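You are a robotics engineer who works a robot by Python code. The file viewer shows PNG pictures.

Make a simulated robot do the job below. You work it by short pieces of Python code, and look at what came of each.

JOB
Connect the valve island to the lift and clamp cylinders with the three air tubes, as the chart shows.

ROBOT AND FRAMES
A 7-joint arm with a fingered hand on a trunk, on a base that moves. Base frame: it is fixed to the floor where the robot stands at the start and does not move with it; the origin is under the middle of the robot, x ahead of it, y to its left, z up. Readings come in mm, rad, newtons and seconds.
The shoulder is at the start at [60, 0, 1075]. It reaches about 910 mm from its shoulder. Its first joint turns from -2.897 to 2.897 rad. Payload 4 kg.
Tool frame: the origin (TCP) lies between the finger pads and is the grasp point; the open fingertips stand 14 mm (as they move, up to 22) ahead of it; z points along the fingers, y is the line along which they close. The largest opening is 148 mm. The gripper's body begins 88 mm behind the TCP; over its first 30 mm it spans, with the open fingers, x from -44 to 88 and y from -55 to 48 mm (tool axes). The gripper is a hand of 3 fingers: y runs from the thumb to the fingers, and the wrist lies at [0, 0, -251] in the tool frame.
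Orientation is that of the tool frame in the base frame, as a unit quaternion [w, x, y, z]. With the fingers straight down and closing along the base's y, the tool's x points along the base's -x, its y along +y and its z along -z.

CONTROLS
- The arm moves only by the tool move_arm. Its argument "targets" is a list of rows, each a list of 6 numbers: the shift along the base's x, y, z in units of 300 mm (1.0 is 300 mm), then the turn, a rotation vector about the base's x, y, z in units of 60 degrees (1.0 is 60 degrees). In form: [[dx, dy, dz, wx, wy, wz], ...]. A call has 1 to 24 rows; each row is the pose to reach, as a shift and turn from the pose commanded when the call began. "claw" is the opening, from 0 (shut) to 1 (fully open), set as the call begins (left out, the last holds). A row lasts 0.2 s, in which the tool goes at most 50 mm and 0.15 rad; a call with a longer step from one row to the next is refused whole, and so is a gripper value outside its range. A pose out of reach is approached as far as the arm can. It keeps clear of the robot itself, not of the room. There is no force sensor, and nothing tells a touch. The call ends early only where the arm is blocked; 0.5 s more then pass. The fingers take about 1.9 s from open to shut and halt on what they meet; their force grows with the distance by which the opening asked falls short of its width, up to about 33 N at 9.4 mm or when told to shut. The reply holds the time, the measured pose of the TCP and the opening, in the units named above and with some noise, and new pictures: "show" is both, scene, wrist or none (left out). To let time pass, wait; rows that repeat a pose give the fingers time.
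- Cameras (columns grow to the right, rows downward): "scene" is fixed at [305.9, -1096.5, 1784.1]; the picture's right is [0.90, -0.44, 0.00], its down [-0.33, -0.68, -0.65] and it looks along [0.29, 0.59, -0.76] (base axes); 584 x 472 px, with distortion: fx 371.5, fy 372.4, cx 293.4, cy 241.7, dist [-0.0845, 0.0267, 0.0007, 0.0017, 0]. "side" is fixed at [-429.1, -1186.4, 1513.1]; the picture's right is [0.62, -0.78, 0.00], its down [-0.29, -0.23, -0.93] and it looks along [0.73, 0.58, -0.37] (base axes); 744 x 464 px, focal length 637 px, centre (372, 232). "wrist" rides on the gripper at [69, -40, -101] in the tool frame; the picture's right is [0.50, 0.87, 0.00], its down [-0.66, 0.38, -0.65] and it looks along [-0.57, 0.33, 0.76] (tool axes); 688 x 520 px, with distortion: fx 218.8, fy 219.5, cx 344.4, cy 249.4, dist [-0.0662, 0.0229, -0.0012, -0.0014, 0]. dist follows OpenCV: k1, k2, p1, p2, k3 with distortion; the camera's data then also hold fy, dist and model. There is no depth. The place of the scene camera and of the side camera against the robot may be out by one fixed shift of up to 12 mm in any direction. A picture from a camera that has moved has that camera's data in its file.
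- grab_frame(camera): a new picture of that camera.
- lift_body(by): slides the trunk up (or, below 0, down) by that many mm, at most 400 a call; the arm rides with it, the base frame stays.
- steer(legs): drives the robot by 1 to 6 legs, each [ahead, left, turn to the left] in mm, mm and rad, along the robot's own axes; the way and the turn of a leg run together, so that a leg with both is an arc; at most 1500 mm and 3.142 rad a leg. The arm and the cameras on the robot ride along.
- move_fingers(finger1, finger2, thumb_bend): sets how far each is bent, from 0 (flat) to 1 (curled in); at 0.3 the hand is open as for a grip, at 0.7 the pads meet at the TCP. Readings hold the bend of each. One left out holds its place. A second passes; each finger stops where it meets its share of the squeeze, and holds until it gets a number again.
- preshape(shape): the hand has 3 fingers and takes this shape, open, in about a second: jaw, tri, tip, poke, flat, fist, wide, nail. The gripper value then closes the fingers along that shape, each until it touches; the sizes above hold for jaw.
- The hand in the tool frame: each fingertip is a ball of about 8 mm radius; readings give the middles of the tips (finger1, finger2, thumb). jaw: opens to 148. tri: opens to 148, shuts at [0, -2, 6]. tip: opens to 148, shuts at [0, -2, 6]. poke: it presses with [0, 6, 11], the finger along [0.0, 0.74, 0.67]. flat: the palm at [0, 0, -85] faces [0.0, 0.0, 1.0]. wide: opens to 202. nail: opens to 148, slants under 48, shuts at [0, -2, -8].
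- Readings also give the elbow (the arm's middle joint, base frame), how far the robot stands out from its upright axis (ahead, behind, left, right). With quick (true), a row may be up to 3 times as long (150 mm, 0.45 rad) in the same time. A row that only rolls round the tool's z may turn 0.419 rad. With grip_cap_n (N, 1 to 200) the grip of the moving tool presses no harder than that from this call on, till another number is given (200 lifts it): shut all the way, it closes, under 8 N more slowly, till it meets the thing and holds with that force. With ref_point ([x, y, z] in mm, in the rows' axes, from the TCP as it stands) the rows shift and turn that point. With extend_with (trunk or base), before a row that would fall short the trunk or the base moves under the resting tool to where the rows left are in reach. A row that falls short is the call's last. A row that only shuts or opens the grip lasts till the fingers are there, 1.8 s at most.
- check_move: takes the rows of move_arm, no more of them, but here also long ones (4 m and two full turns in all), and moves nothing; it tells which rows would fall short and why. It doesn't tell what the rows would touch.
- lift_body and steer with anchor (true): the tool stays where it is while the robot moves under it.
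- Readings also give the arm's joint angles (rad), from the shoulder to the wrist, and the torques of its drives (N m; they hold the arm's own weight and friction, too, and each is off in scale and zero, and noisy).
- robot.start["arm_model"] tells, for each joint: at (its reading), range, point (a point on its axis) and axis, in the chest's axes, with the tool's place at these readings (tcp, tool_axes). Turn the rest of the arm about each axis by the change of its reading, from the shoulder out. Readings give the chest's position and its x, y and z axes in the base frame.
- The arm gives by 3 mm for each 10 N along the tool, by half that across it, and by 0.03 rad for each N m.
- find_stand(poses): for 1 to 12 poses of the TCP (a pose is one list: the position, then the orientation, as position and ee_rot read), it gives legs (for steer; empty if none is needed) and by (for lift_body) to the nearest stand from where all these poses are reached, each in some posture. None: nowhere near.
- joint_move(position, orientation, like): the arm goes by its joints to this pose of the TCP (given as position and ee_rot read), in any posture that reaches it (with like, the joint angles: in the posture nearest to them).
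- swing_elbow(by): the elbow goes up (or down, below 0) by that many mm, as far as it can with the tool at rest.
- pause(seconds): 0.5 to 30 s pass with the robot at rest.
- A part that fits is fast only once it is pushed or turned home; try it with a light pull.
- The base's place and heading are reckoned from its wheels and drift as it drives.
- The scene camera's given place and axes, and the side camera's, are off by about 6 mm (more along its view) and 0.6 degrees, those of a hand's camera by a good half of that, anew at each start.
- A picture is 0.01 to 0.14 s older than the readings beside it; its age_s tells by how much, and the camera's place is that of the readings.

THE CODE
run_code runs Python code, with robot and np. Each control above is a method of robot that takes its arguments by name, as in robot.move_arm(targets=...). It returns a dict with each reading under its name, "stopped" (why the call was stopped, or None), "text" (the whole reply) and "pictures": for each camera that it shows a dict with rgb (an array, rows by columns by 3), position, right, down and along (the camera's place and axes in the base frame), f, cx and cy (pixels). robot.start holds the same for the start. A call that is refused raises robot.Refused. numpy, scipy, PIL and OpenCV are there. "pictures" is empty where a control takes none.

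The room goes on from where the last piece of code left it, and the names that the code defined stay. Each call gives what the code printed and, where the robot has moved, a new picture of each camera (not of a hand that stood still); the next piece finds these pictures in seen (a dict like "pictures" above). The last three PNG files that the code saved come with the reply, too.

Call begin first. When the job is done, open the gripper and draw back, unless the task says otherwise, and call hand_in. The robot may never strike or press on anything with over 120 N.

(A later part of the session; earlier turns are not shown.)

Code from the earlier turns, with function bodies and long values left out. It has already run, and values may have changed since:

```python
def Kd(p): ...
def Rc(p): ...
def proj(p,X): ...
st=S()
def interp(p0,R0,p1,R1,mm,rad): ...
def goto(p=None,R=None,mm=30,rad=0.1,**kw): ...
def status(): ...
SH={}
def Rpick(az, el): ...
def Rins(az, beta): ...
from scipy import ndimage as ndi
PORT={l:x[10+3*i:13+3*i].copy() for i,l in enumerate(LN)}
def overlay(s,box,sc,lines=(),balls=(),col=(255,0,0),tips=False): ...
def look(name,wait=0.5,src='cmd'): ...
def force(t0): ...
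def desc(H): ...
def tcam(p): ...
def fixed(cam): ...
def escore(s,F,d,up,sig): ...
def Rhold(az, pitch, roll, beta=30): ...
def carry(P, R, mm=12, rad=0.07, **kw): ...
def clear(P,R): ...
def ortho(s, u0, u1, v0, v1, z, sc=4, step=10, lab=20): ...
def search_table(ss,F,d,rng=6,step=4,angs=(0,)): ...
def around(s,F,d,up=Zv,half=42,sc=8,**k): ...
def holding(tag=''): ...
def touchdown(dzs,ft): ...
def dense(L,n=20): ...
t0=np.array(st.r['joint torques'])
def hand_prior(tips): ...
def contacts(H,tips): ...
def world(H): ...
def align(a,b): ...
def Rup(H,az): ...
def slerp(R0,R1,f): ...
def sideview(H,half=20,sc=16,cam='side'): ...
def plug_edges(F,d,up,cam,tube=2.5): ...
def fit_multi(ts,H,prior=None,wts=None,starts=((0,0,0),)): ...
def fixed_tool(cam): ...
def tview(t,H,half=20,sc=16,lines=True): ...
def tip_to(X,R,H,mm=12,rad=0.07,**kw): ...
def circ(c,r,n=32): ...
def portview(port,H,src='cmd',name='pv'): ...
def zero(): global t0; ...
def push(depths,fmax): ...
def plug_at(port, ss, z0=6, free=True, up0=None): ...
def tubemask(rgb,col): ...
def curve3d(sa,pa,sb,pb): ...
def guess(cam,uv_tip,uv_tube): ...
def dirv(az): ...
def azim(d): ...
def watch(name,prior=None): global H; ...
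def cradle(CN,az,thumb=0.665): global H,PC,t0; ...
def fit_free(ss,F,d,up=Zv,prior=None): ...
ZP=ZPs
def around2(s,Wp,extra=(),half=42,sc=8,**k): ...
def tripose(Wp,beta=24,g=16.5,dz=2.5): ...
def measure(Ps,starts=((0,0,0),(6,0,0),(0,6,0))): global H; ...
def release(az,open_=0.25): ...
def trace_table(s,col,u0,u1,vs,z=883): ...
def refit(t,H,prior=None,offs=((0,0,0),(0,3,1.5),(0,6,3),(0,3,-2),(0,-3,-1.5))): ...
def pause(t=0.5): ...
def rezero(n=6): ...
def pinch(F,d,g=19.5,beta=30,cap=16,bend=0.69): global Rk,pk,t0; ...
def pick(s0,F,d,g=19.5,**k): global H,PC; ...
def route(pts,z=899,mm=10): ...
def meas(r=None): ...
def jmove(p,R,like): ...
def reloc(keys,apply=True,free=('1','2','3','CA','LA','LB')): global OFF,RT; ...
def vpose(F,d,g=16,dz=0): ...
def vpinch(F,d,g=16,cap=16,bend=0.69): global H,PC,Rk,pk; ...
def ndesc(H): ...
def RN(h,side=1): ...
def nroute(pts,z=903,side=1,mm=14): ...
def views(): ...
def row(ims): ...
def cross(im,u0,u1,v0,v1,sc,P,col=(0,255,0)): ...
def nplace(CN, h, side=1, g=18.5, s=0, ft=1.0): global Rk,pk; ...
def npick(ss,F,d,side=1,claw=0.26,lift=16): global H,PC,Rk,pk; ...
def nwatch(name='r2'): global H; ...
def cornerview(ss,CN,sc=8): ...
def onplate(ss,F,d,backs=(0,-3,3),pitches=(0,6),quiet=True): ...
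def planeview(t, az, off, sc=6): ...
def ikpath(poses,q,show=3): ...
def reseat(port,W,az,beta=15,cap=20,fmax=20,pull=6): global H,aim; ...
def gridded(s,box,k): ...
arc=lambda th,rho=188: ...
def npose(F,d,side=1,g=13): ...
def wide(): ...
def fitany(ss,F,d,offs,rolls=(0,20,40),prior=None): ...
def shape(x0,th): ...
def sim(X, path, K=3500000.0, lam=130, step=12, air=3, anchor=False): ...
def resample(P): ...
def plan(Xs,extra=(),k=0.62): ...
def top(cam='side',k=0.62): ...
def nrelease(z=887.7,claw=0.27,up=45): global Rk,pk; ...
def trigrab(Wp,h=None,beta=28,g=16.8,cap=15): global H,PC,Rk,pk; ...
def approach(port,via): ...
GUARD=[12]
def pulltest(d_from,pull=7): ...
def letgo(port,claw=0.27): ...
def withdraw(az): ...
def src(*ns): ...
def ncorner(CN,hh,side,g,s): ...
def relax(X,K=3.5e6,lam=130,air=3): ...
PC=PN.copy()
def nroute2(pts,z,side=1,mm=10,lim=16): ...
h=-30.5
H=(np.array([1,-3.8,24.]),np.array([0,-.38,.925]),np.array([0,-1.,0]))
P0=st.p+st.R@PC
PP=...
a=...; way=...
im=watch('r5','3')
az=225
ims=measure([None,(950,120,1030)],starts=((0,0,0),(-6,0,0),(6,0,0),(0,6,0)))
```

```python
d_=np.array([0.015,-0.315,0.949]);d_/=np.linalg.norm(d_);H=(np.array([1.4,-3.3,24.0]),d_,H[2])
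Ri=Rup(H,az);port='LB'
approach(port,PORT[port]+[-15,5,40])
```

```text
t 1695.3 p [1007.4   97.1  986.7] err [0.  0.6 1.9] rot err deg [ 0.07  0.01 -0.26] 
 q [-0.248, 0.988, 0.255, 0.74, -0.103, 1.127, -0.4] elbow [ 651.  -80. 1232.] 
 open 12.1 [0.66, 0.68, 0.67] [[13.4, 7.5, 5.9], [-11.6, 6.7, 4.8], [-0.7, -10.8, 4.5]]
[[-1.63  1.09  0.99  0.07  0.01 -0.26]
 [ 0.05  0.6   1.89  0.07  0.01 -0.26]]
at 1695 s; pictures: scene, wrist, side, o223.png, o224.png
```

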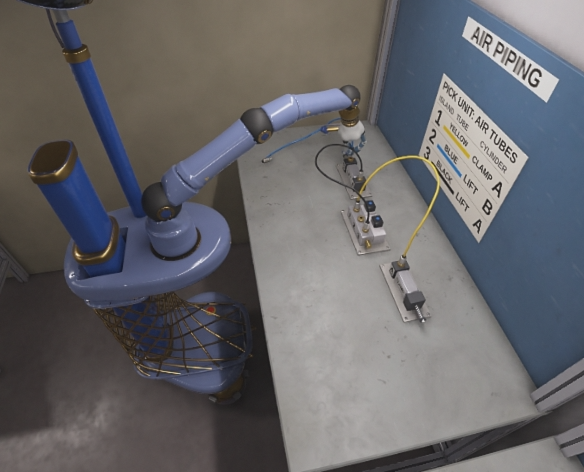

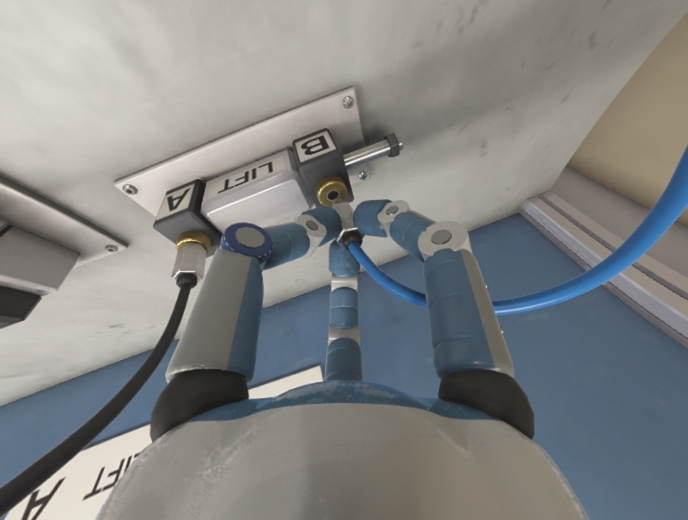

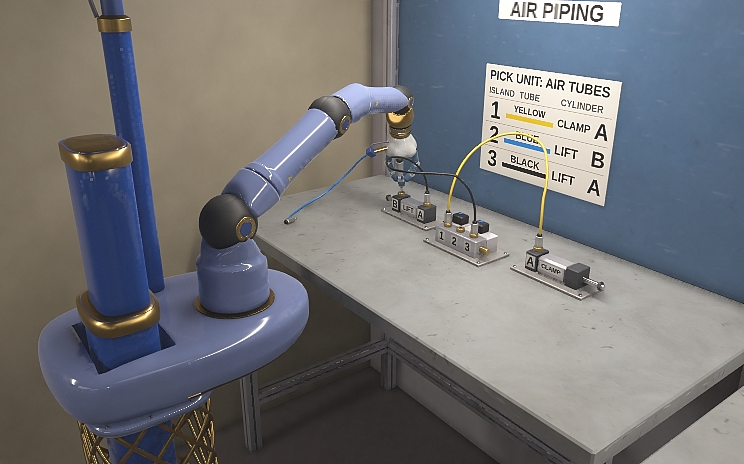

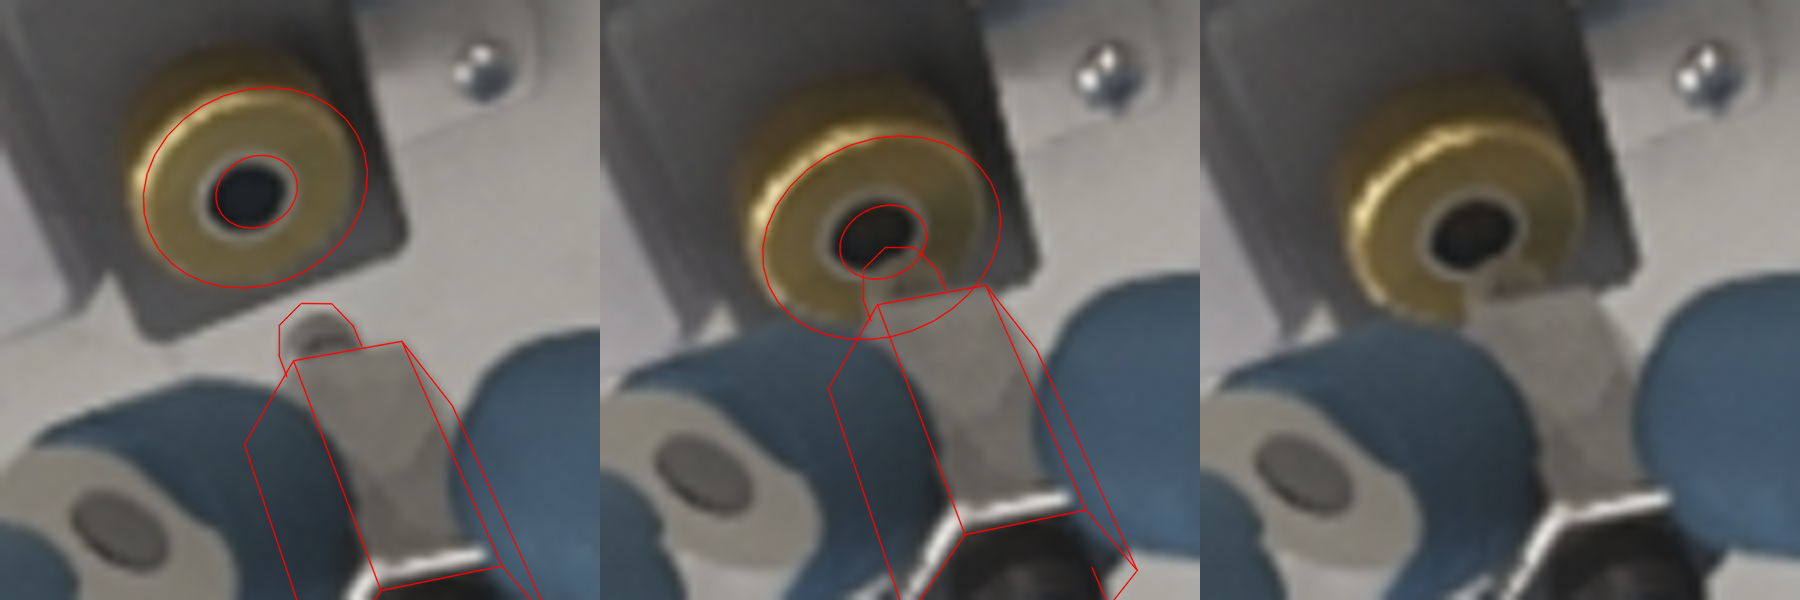

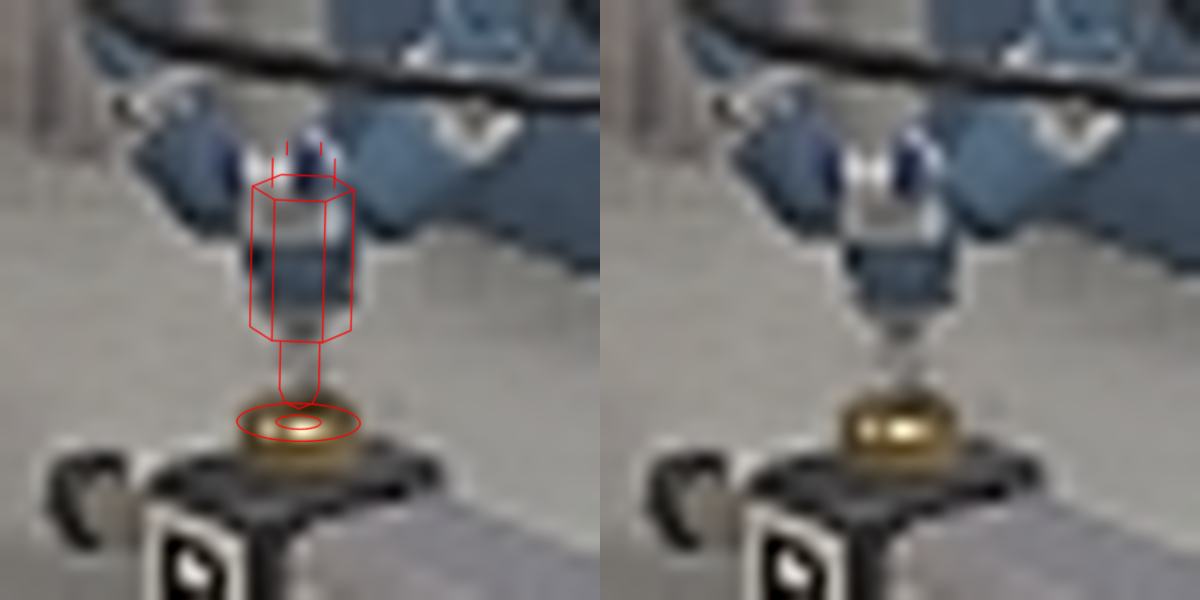

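```python
aim=PORT[port]+np.array([-1.4,-1.3,0])
tip_to(aim+[0,0,3],Ri,H);zero()
dp=push([0,2,4,6,8],4.0)
b=portview(port,H);row([b[0],b[1],b[3]])
```

```text
depth 0 F [ 0.1  0.  -0.1] err [-0.1  1.6 -0. ] [[13.4, 7.5, 5.9], [-11.6, 6.7, 4.8], [-0.7, -10.8, 4.5]]
depth 2 F [ 0.2  0.1 -0.2] err [-0.5 -0.1  1.1] [[13.4, 7.5, 5.9], [-11.6, 6.7, 4.8], [-0.7, -10.8, 4.5]]
depth 4 F [-0.2 -0.  -0. ] err [-0.7  1.8  1.7] [[13.4, 7.5, 5.9], [-11.6, 6.7, 4.8], [-0.7, -10.8, 4.5]]
depth 6 F [-0.3 -0.2  2.5] err [-0.7  1.5  2. ] [[13.4, 7.5, 5.9], [-11.6, 6.7, 4.8], [-0.5, -10.6, 5.1]]
depth 8 F [-0.2 -0.1  3.6] err [-0.4  1.9  2.6] [[13.4, 7.5, 5.9], [-11.6, 6.7, 4.8], [0.1, -9.5, 4.3]]
at 1702 s; pictures: scene, wrist, side, o225.png
```

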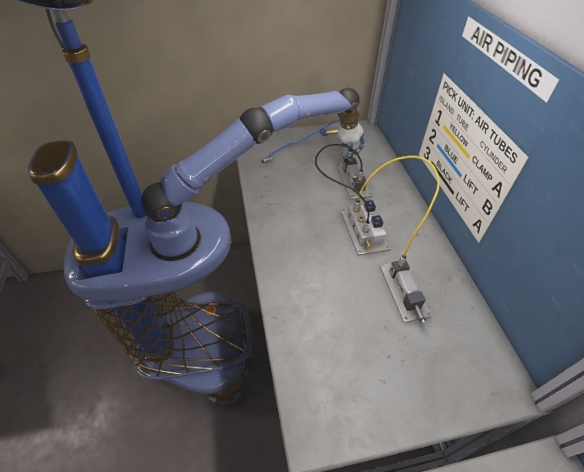

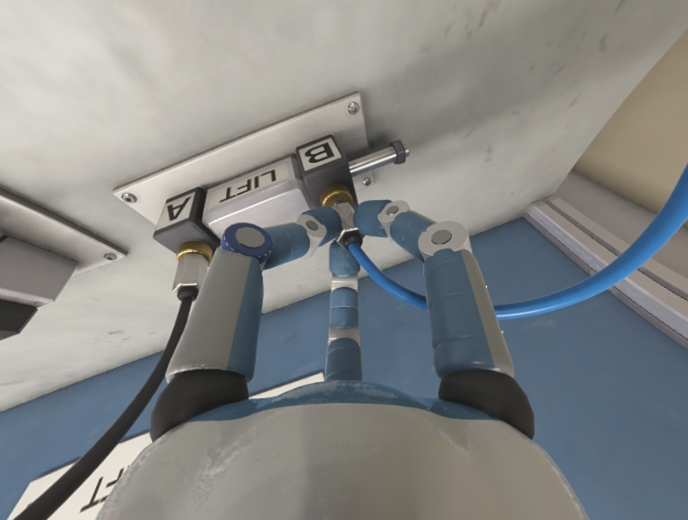

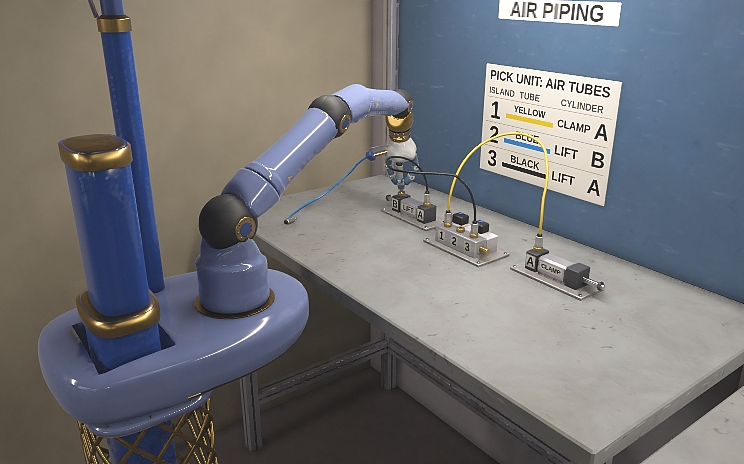

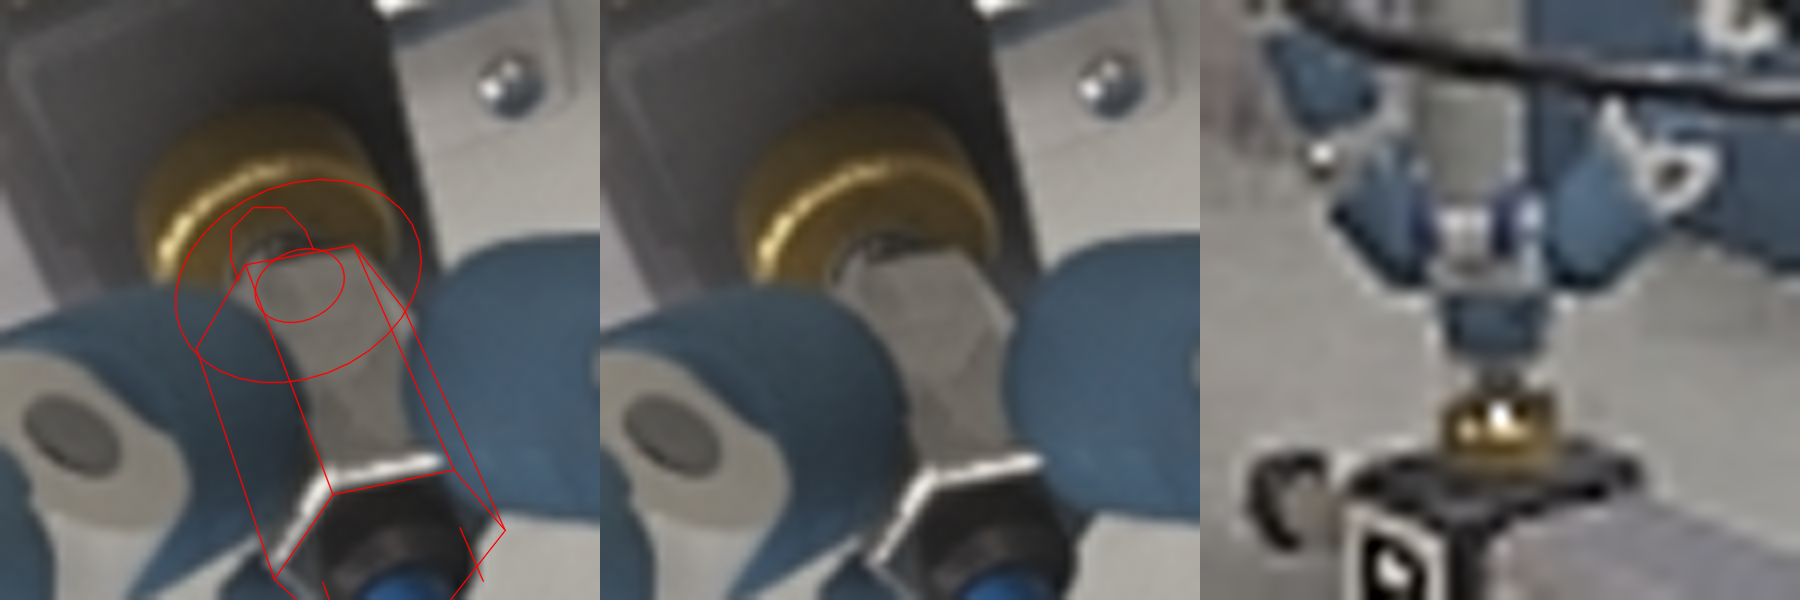

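```python
def push2(depths,fmax):
    last=None;clicked=None
    for dp in depths:
        tip_to(aim-[0,0,dp],st.R,H);pause();f=force(t0);e=meas()[0]-st.p
        print('depth',dp,'F',f.round(1),'actual',round(dp-e[2],1),e[:2].round(1),st.r['fingertips'])
        if last is not None and last>10 and f[2]<last-1.8 and clicked is None: clicked=dp;print('  drop')
        last=f[2]
        if np.linalg.norm(f)>fmax or (clicked is not None and dp>=clicked+2): break
    return dp
GUARD[0]=22
goto(claw=0.0,grip_cap_n=22);pause(1.0);print(force(t0).round(1))
dp=push2([9,10.5,12,13.5,15,16.5,18,19,20,21,22,23,24,25,26],25)
b=portview(port,H);row([b[1],b[3]])
```

```text
[-0.3 -0.3  3.3]
depth 9 F [-0.2 -0.1  4.4] actual 5.7 [-0.7  1.2] [[13.4, 7.5, 5.9], [-10.3, 7.3, 5.0], [0.1, -9.5, 4.3]]
depth 10.5 F [0.5 0.1 3.4] actual 7.2 [-1.5  0.8] [[13.4, 7.5, 5.9], [-10.3, 7.3, 5.0], [0.1, -9.5, 4.3]]
depth 12 F [0.8 0.5 7.1] actual 7.7 [-1.8  0.8] [[13.4, 7.5, 5.9], [-10.3, 7.3, 5.0], [0.1, -9.5, 4.3]]
depth 13.5 F [1.  0.4 8.7] actual 8.0 [-1.3  0.7] [[13.4, 7.5, 5.9], [-10.3, 7.3, 5.0], [0.1, -9.5, 4.3]]
depth 15 F [ 1.3  0.3 10.7] actual 8.4 [-1.4  0.6] [[13.4, 7.5, 5.9], [-10.3, 7.3, 5.0], [-0.3, -9.7, 3.8]]
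depth 16.5 F [ 1.5  0.4 12.3] actual 9.2 [-2.2  0.4] [[13.7, 8.4, 5.5], [-10.3, 7.3, 5.0], [-0.3, -9.7, 3.8]]
depth 18 F [ 1.5  0.5 14.4] actual 9.5 [-2.3  0.4] [[13.7, 8.4, 5.5], [-10.3, 7.3, 5.0], [-0.3, -9.7, 3.8]]
depth 19 F [ 1.5  0.5 15.8] actual 10.9 [-1.8  0.7] [[13.7, 8.4, 5.5], [-10.4, 8.5, 4.1], [0.6, -8.7, 3.9]]
depth 20 F [ 1.6  0.6 16.3] actual 11.1 [-1.8  0.7] [[13.9, 8.2, 5.4], [-10.1, 6.7, 4.4], [0.4, -10.2, 4.0]]
depth 21 F [ 1.4  0.7 16.5] actual 10.7 [-0.3  2.2] [[13.9, 8.2, 5.4], [-10.3, 8.1, 4.7], [0.2, -8.5, 3.3]]
depth 22 F [ 1.6  0.7 18.1] actual 10.9 [-0.4  2.1] [[13.9, 8.2, 5.4], [-10.3, 8.1, 4.7], [0.2, -8.5, 3.3]]
depth 23 F [ 2.5  0.8 14. ] actual 13.5 [-2.   2.1] [[14.3, 8.1, 6.3], [-10.1, 7.6, 4.8], [0.2, -8.5, 3.3]]
  drop
depth 24 F [ 2.   0.6 13.9] actual 13.7 [-1.9  2.1] [[14.3, 8.1, 6.3], [-10.1, 7.6, 4.8], [0.2, -8.5, 3.3]]
depth 25 F [ 1.9  0.6 16.1] actual 14.2 [0.1 0.8] [[13.5, 7.7, 5.1], [-10.1, 7.6, 4.8], [0.2, -8.5, 3.3]]
at 1718 s; pictures: scene, wrist, side, o226.png
```

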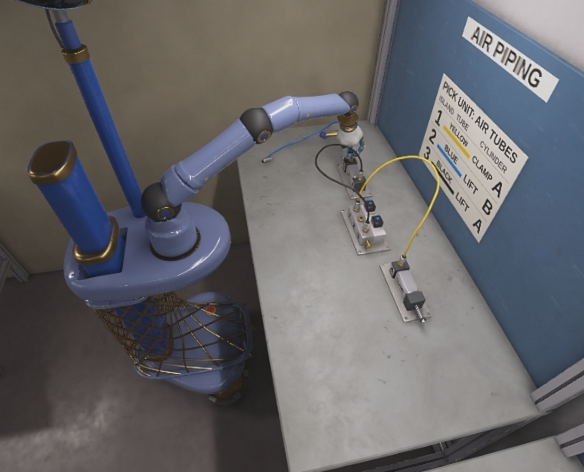

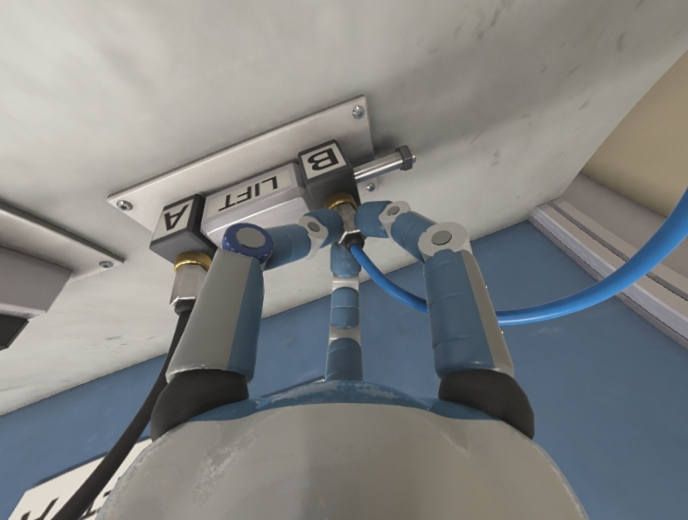

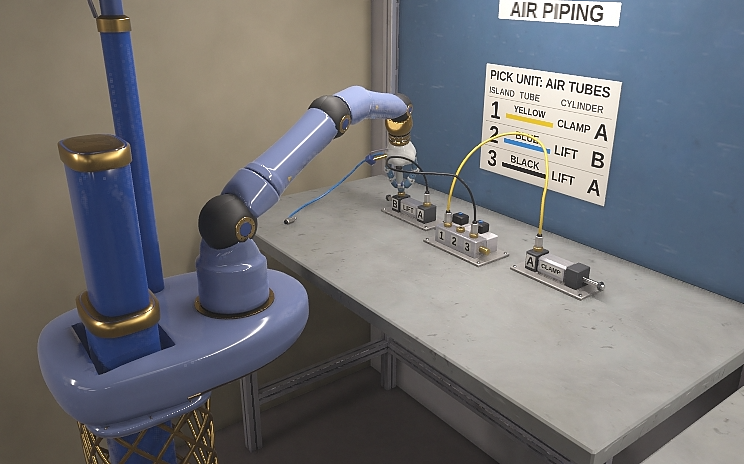

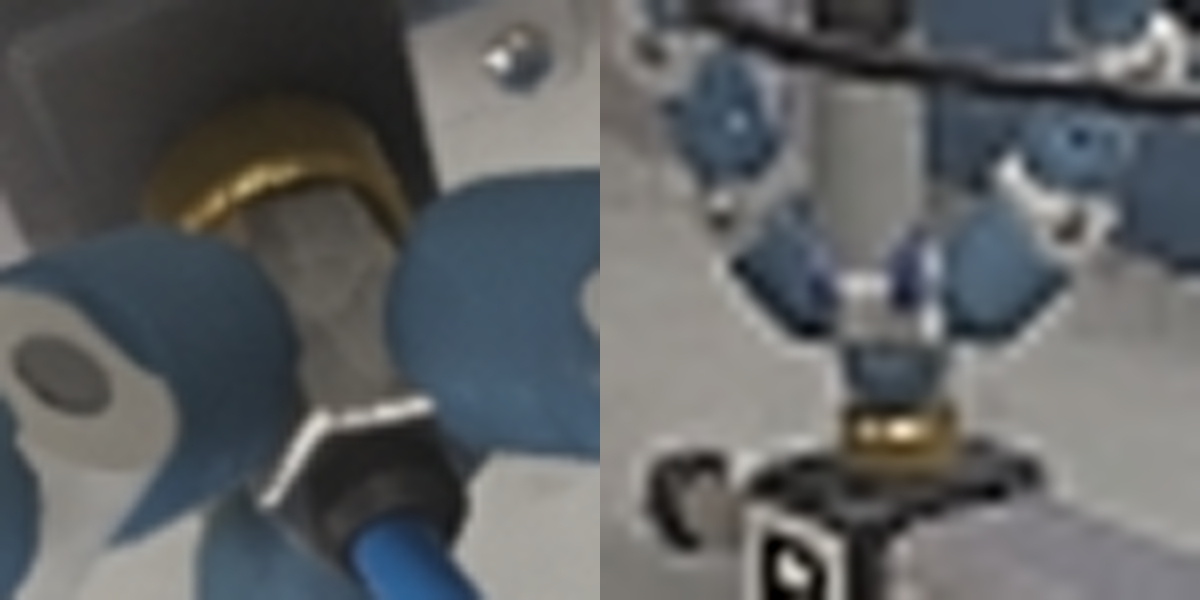

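```python
push2([26,27],24)
pulltest(20.5,6);GUARD[0]=12
W=letgo(port)
```

```text
depth 26 F [ 2.2  0.7 17.7] actual 14.4 [0.1 0.8] [[13.3, 7.8, 4.1], [-10.7, 8.2, 4.9], [0.2, -8.5, 3.3]]
depth 27 F [ 2.2  0.8 19.4] actual 14.6 [-0.   0.8] [[12.9, 9.4, 5.2], [-10.7, 8.2, 4.9], [0.2, -8.5, 3.3]]
back 20.5 [1.3 0.5 9. ] actual 14.0
back 19.0 [1.3 0.5 6.8] actual 13.8
back 17.5 [1.1 0.3 3.4] actual 13.8
back 16.0 [0.8 0.3 1.4] actual 13.7
back 14.5 [ 0.9  0.4 -1. ] actual 13.5
back 13.0 [ 1.9  0.9 -3.4] actual 13.3
back 11.5 [-0.9 -0.3 -6.8] actual 14.4
rest at 16.0 [ 0.  -0.   2.8]
port LB score 10.2 gap -0.7 tilt deg [ 1.4 -0. ] off [-0.  -0.2] roll 46.0
at 1733 s; pictures: scene, wrist, side, o227.png
```

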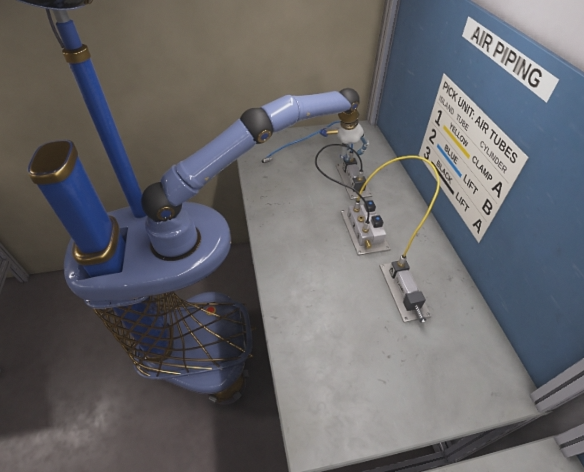

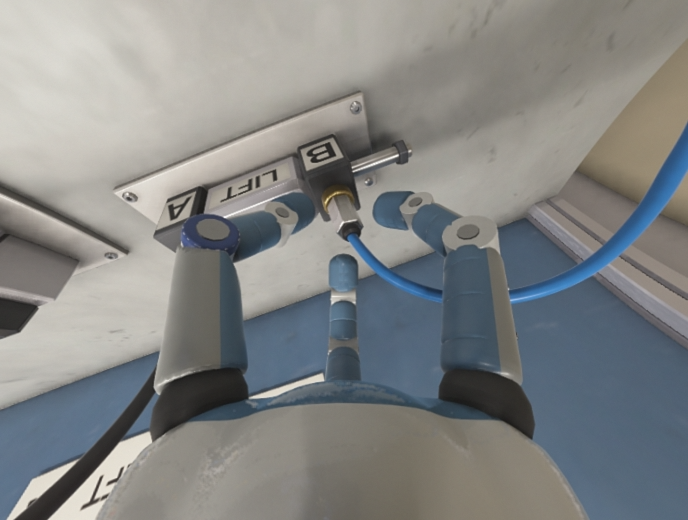

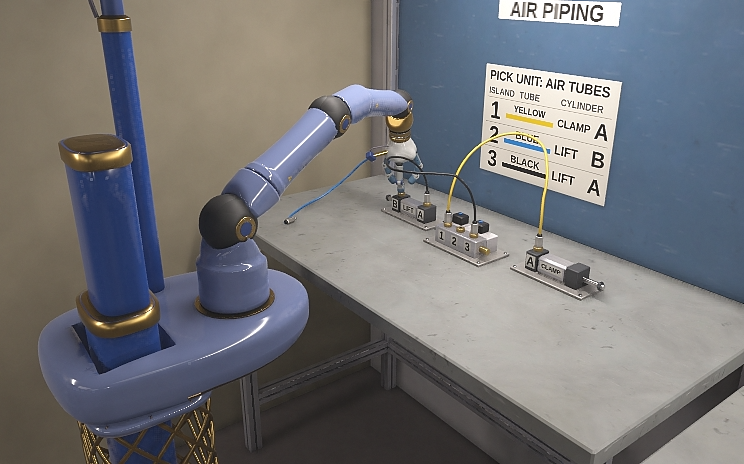

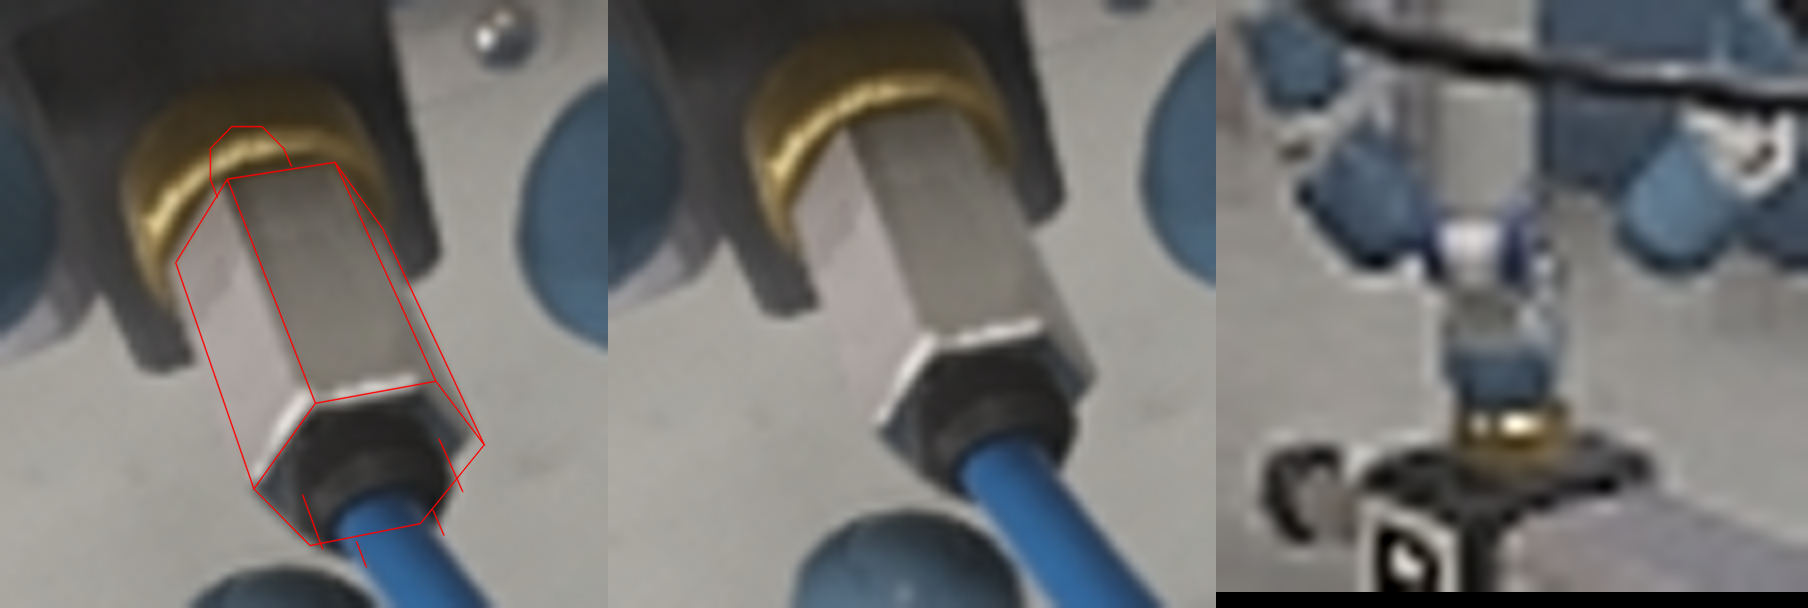

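```python
goto(st.p+[0,0,8]+dirv(az)*3,mm=7);goto(st.p+[0,0,12]+dirv(az)*22,mm=10);goto(st.p+[0,0,20]+dirv(az+10)*35,mm=12)
s=look('w1');goto(st.p+[-35,-5,55],mm=14)
row([s['rgb']]+views());status()
```

```text
t 1737.8 p [ 931.4   46.6 1071.4] err [-1.8  2.8  2.6] rot err deg [-0.3  -0.01 -0.25] 
 q [-0.124, 0.588, 0.29, 1.206, -0.047, 1.07, -0.429] elbow [ 576. -126. 1337.] 
 open 41.8 [0.59, 0.6, 0.59] [[23.9, 13.8, 5.9], [-23.8, 13.5, 4.4], [-0.7, -27.5, 5.4]]
at 1738 s; pictures: scene, wrist, side, o228.png
```

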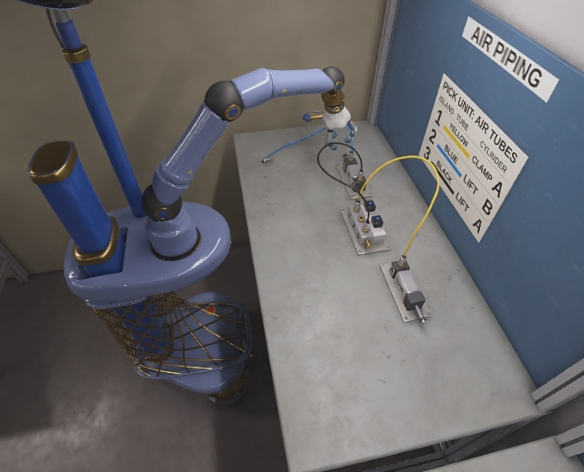

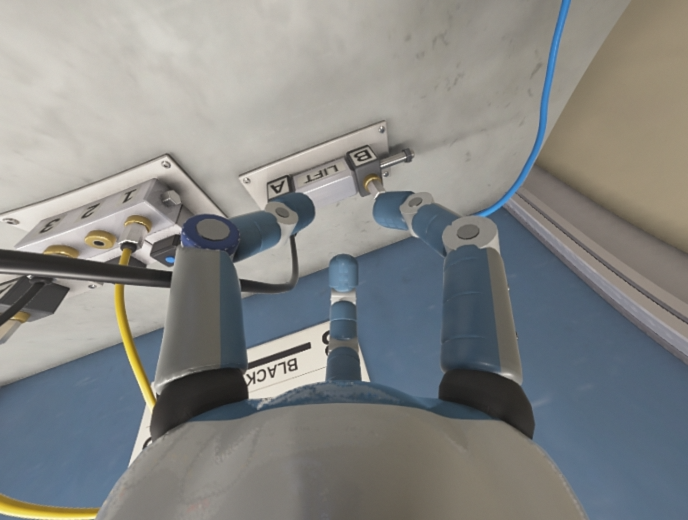

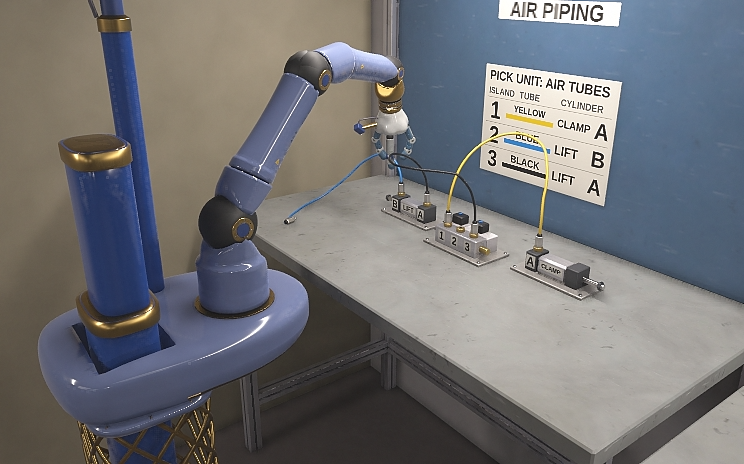

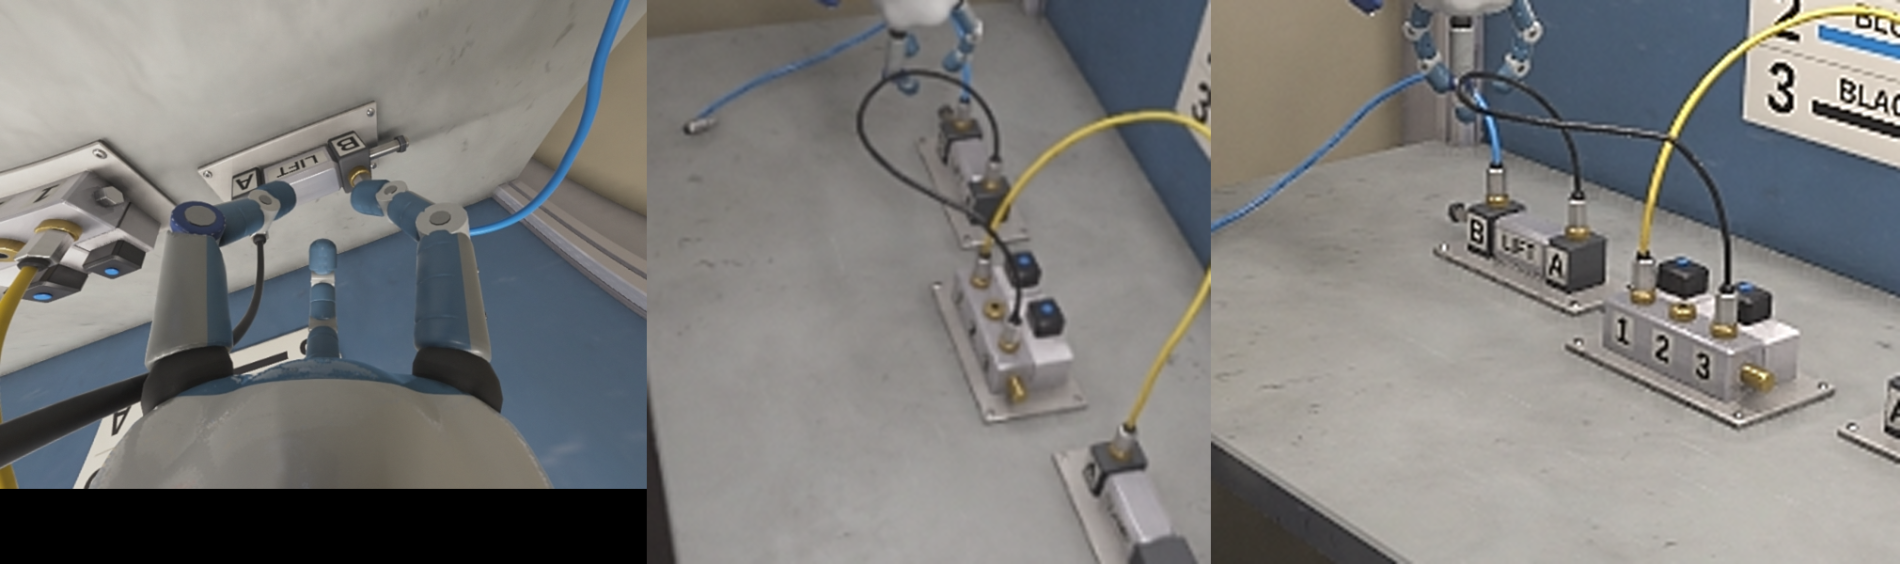

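```python
goto(np.array([870,70,1110.]),Rins(215,10),mm=18);goto(np.array([730,60,1080.]),Rins(170,0),mm=25,rad=0.12)
st.r=robot.preshape(shape='nail');goto(claw=0.3,grip_cap_n=5)
goto(np.array([670,150,1020.]),Rins(100,0),mm=25,rad=0.13)
goto(np.array([670,210,970.]),Rins(88,0),mm=20,rad=0.13);s0=look('v0');status()
row([ortho(s0,620,780,150,290,ZP,4),top('side')])
```

```text
t 1749.4 p [668.6 212.3 972.1] err [-1.4  2.3  2.1] rot err deg [ 0.19  0.37 -0.06] 
 q [-0.853, 0.487, 0.033, 1.628, -0.01, 1.028, 2.487] elbow [ 484.  -18. 1354.] 
 open 43.4 [0.62, 0.62, 0.51] [[25.4, 14.7, -8.7], [-26.6, 14.8, -8.0], [0.3, -29.9, -8.1]]
at 1749 s; pictures: scene, wrist, side, o229.png
```

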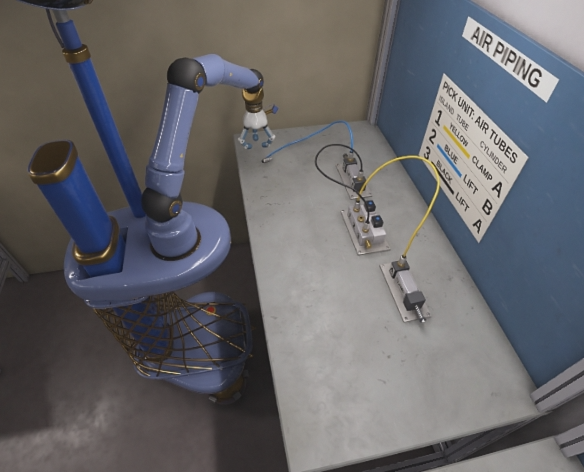

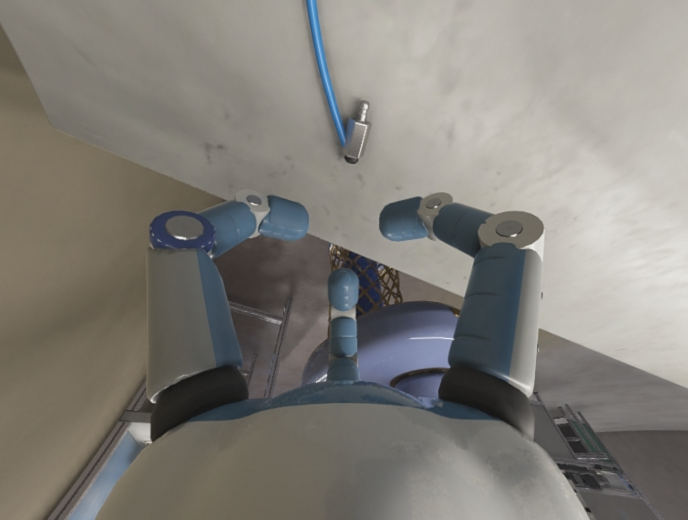

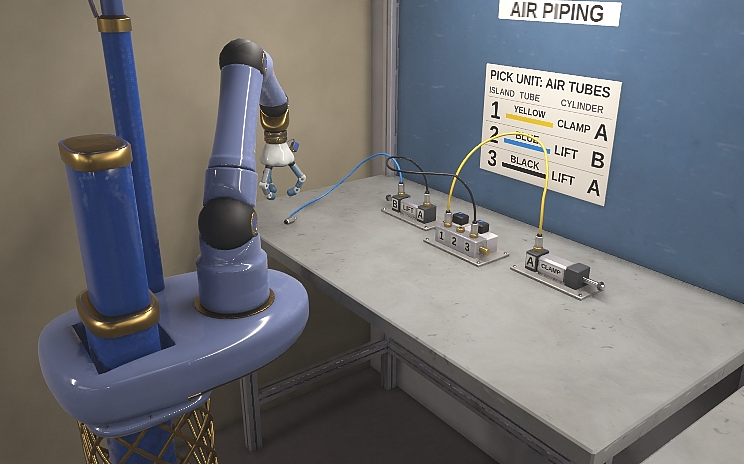

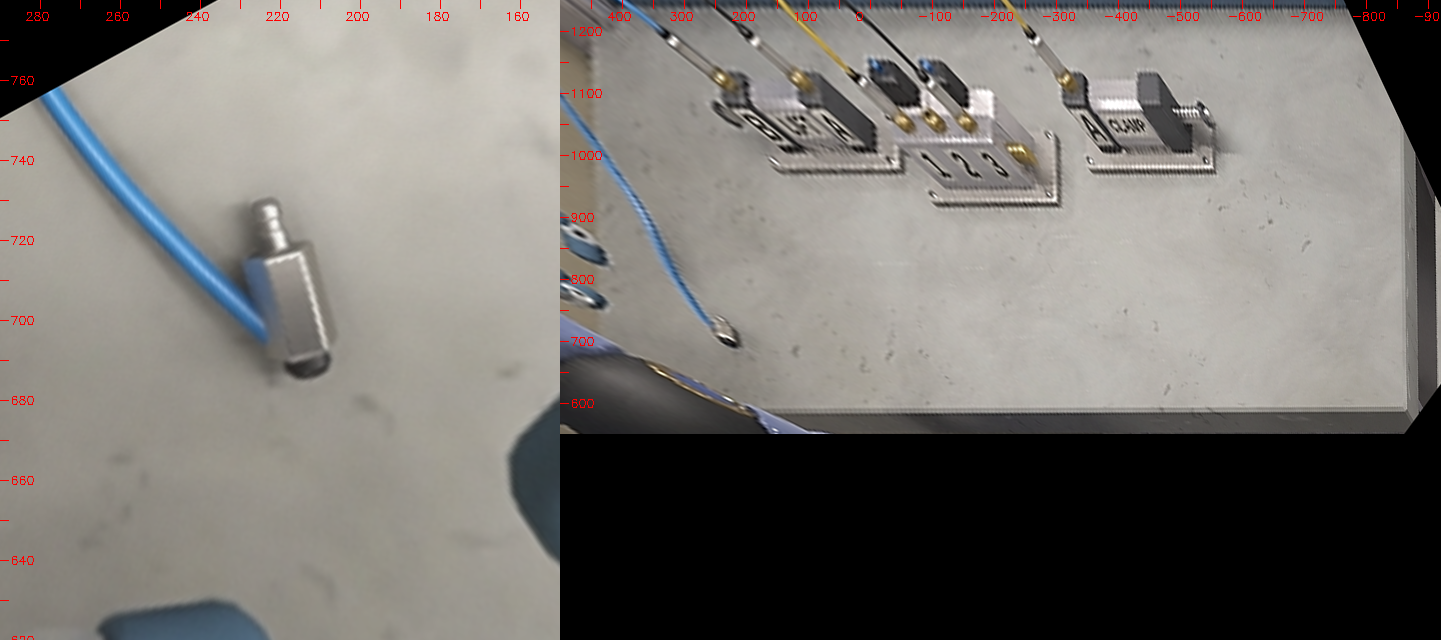

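```python
C0=np.array([700,216,ZP]);ims=[];SS=[]
def zoomat(s,X,half=40,sc=7):
    uv=proj(s,X)[0].round().astype(int);uv=np.clip(uv,half,[s['rgb'].shape[1]-half,s['rgb'].shape[0]-half]);return overlay(s,(uv[0]-half,uv[1]-half,uv[0]+half,uv[1]+half),sc)
for p,a in (((665,205,925),88),((690,175,925),150),((735,190,925),215)):
    goto(np.array(p,float)+[0,0,25],Rins(a,0),mm=20,rad=0.14);goto(np.array(p,float),mm=12);s=look('k%d'%a);SS.append(s);ims.append(zoomat(s,C0,45,7))
row(ims)
```

```text
at 1759 s; pictures: scene, wrist, side, o230.png
```

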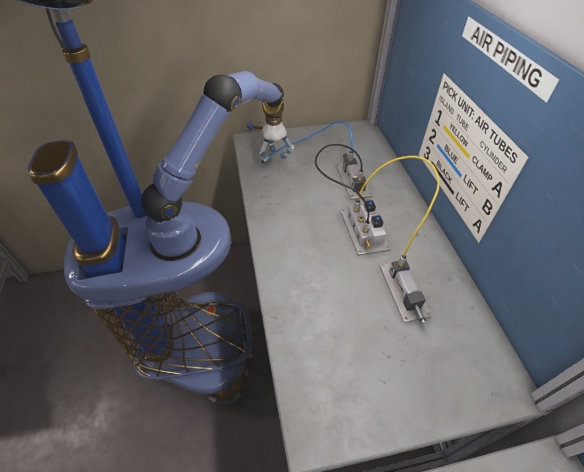

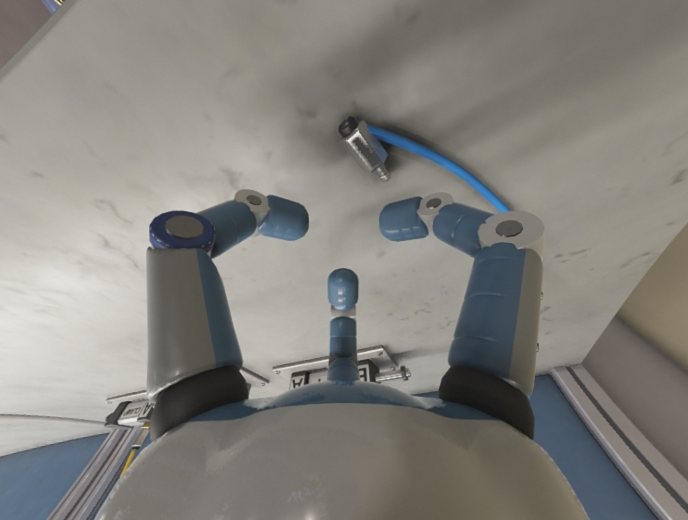

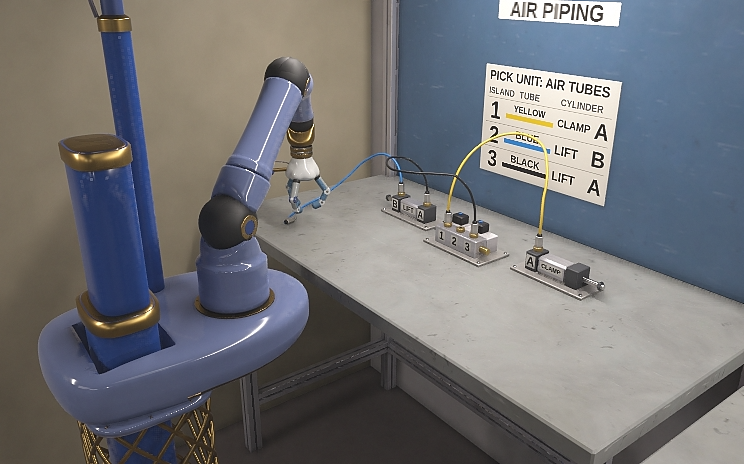

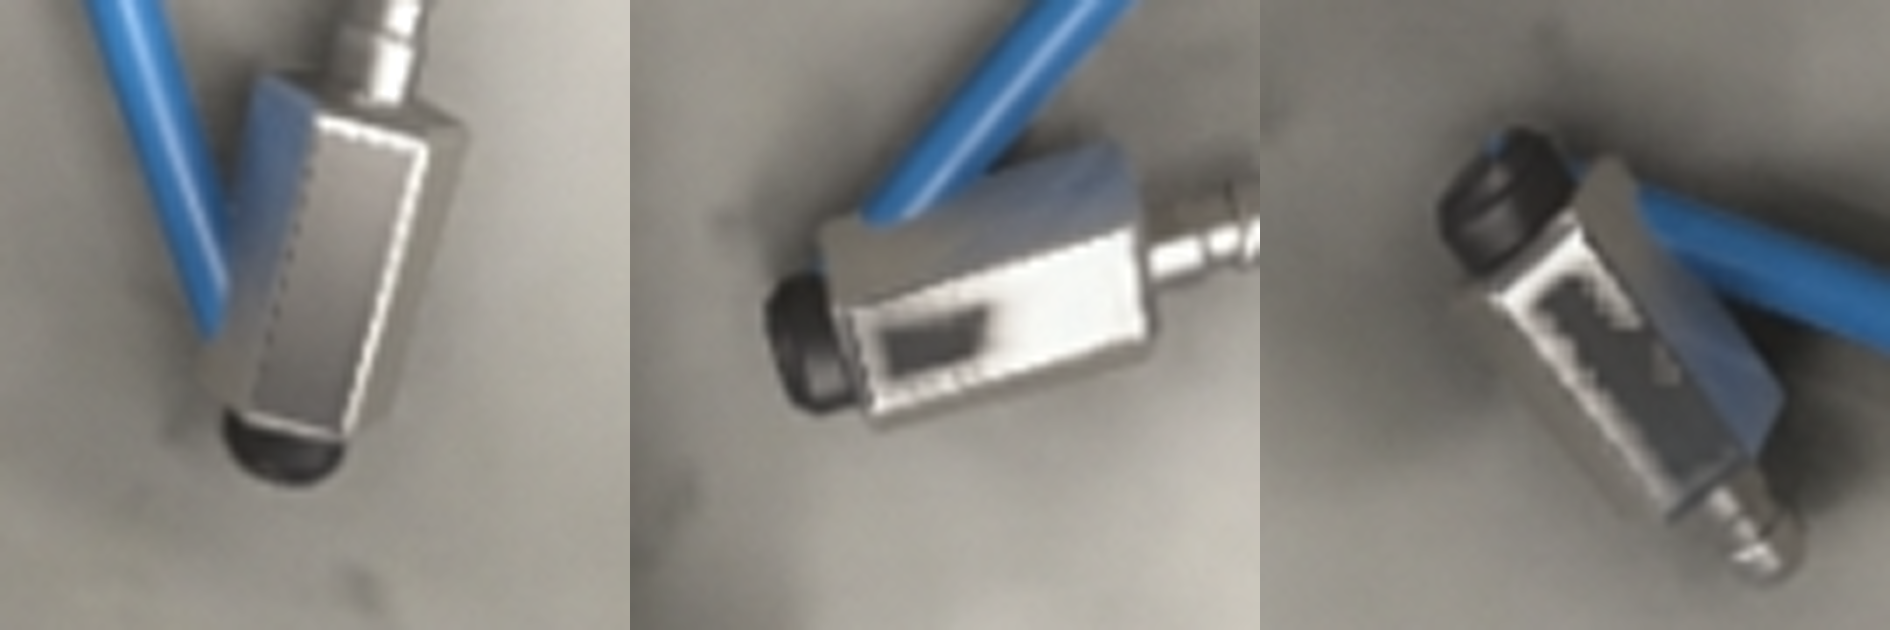

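```python
goto(np.array([720,150,990.]),Rins(190,0),mm=20,rad=0.13);sa=look('t1')
goto(np.array([760,170,1040.]),Rins(110,0),mm=20,rad=0.14);sb=look('t2')
def bluemask(s):
    f=s['rgb'].astype(float);return (f[...,2]-f[...,0]>70)&(f[...,2]>110)&(f[...,2]>1.75*f[...,0])
views_=[SH['v0'],sa,sb,SH['k215']]
DT=[ndi.distance_transform_edt(~ndi.binary_erosion(bluemask(s))) for s in views_]
uu,vv,zz=np.meshgrid(np.arange(690,900,3.),np.arange(180,340,2.),np.arange(882,1080,2.),indexing='ij');X=np.c_[uu.ravel(),vv.ravel(),zz.ravel()]
cost=np.zeros(len(X));nv=np.zeros(len(X))
for s,D_ in zip(views_,DT):
    Y=(X-s['position'])@Rc(s).T;K,D=Kd(s);z_=np.maximum(Y[:,2],1);x=Y[:,0]/z_;y=Y[:,1]/z_;r2=x*x+y*y;k=1+D[0]*r2+D[1]*r2*r2
    px=K[0,0]*x*k+K[0,2];py=K[1,1]*y*k+K[1,2];ok=(Y[:,2]>20)&(px>0)&(px<687)&(py>0)&(py<519)
    dd=D_[np.clip(py,0,519).astype(int),np.clip(px,0,687).astype(int)]*z_/219
    cost+=np.where(ok,np.minimum(dd,4)-4,0)
cost=cost.reshape(uu.shape)
for i in range(0,uu.shape[0],4):
    j=np.unravel_index(cost[i].argmin(),cost[i].shape);print(uu[i][j],vv[i][j],zz[i][j],cost[i][j].round(1))
row([sa['rgb'],sb['rgb']])
```

```text
690.0 224.0 958.0 -4.0
702.0 230.0 884.0 -16.0
714.0 242.0 882.0 -16.0
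726.0 254.0 882.0 -16.0
738.0 266.0 882.0 -16.0
750.0 274.0 882.0 -16.0
762.0 282.0 888.0 -12.0
774.0 290.0 882.0 -12.0
786.0 296.0 884.0 -12.0
798.0 268.0 998.0 -8.0
810.0 188.0 1070.0 -4.0
822.0 182.0 1068.0 -4.0
834.0 180.0 1066.0 -4.0
846.0 180.0 1064.0 -4.0
858.0 180.0 1062.0 -4.0
870.0 180.0 1062.0 -4.0
882.0 180.0 1060.0 -4.0
894.0 180.0 1058.0 -4.0
at 1764 s; pictures: scene, wrist, side, o231.png
```

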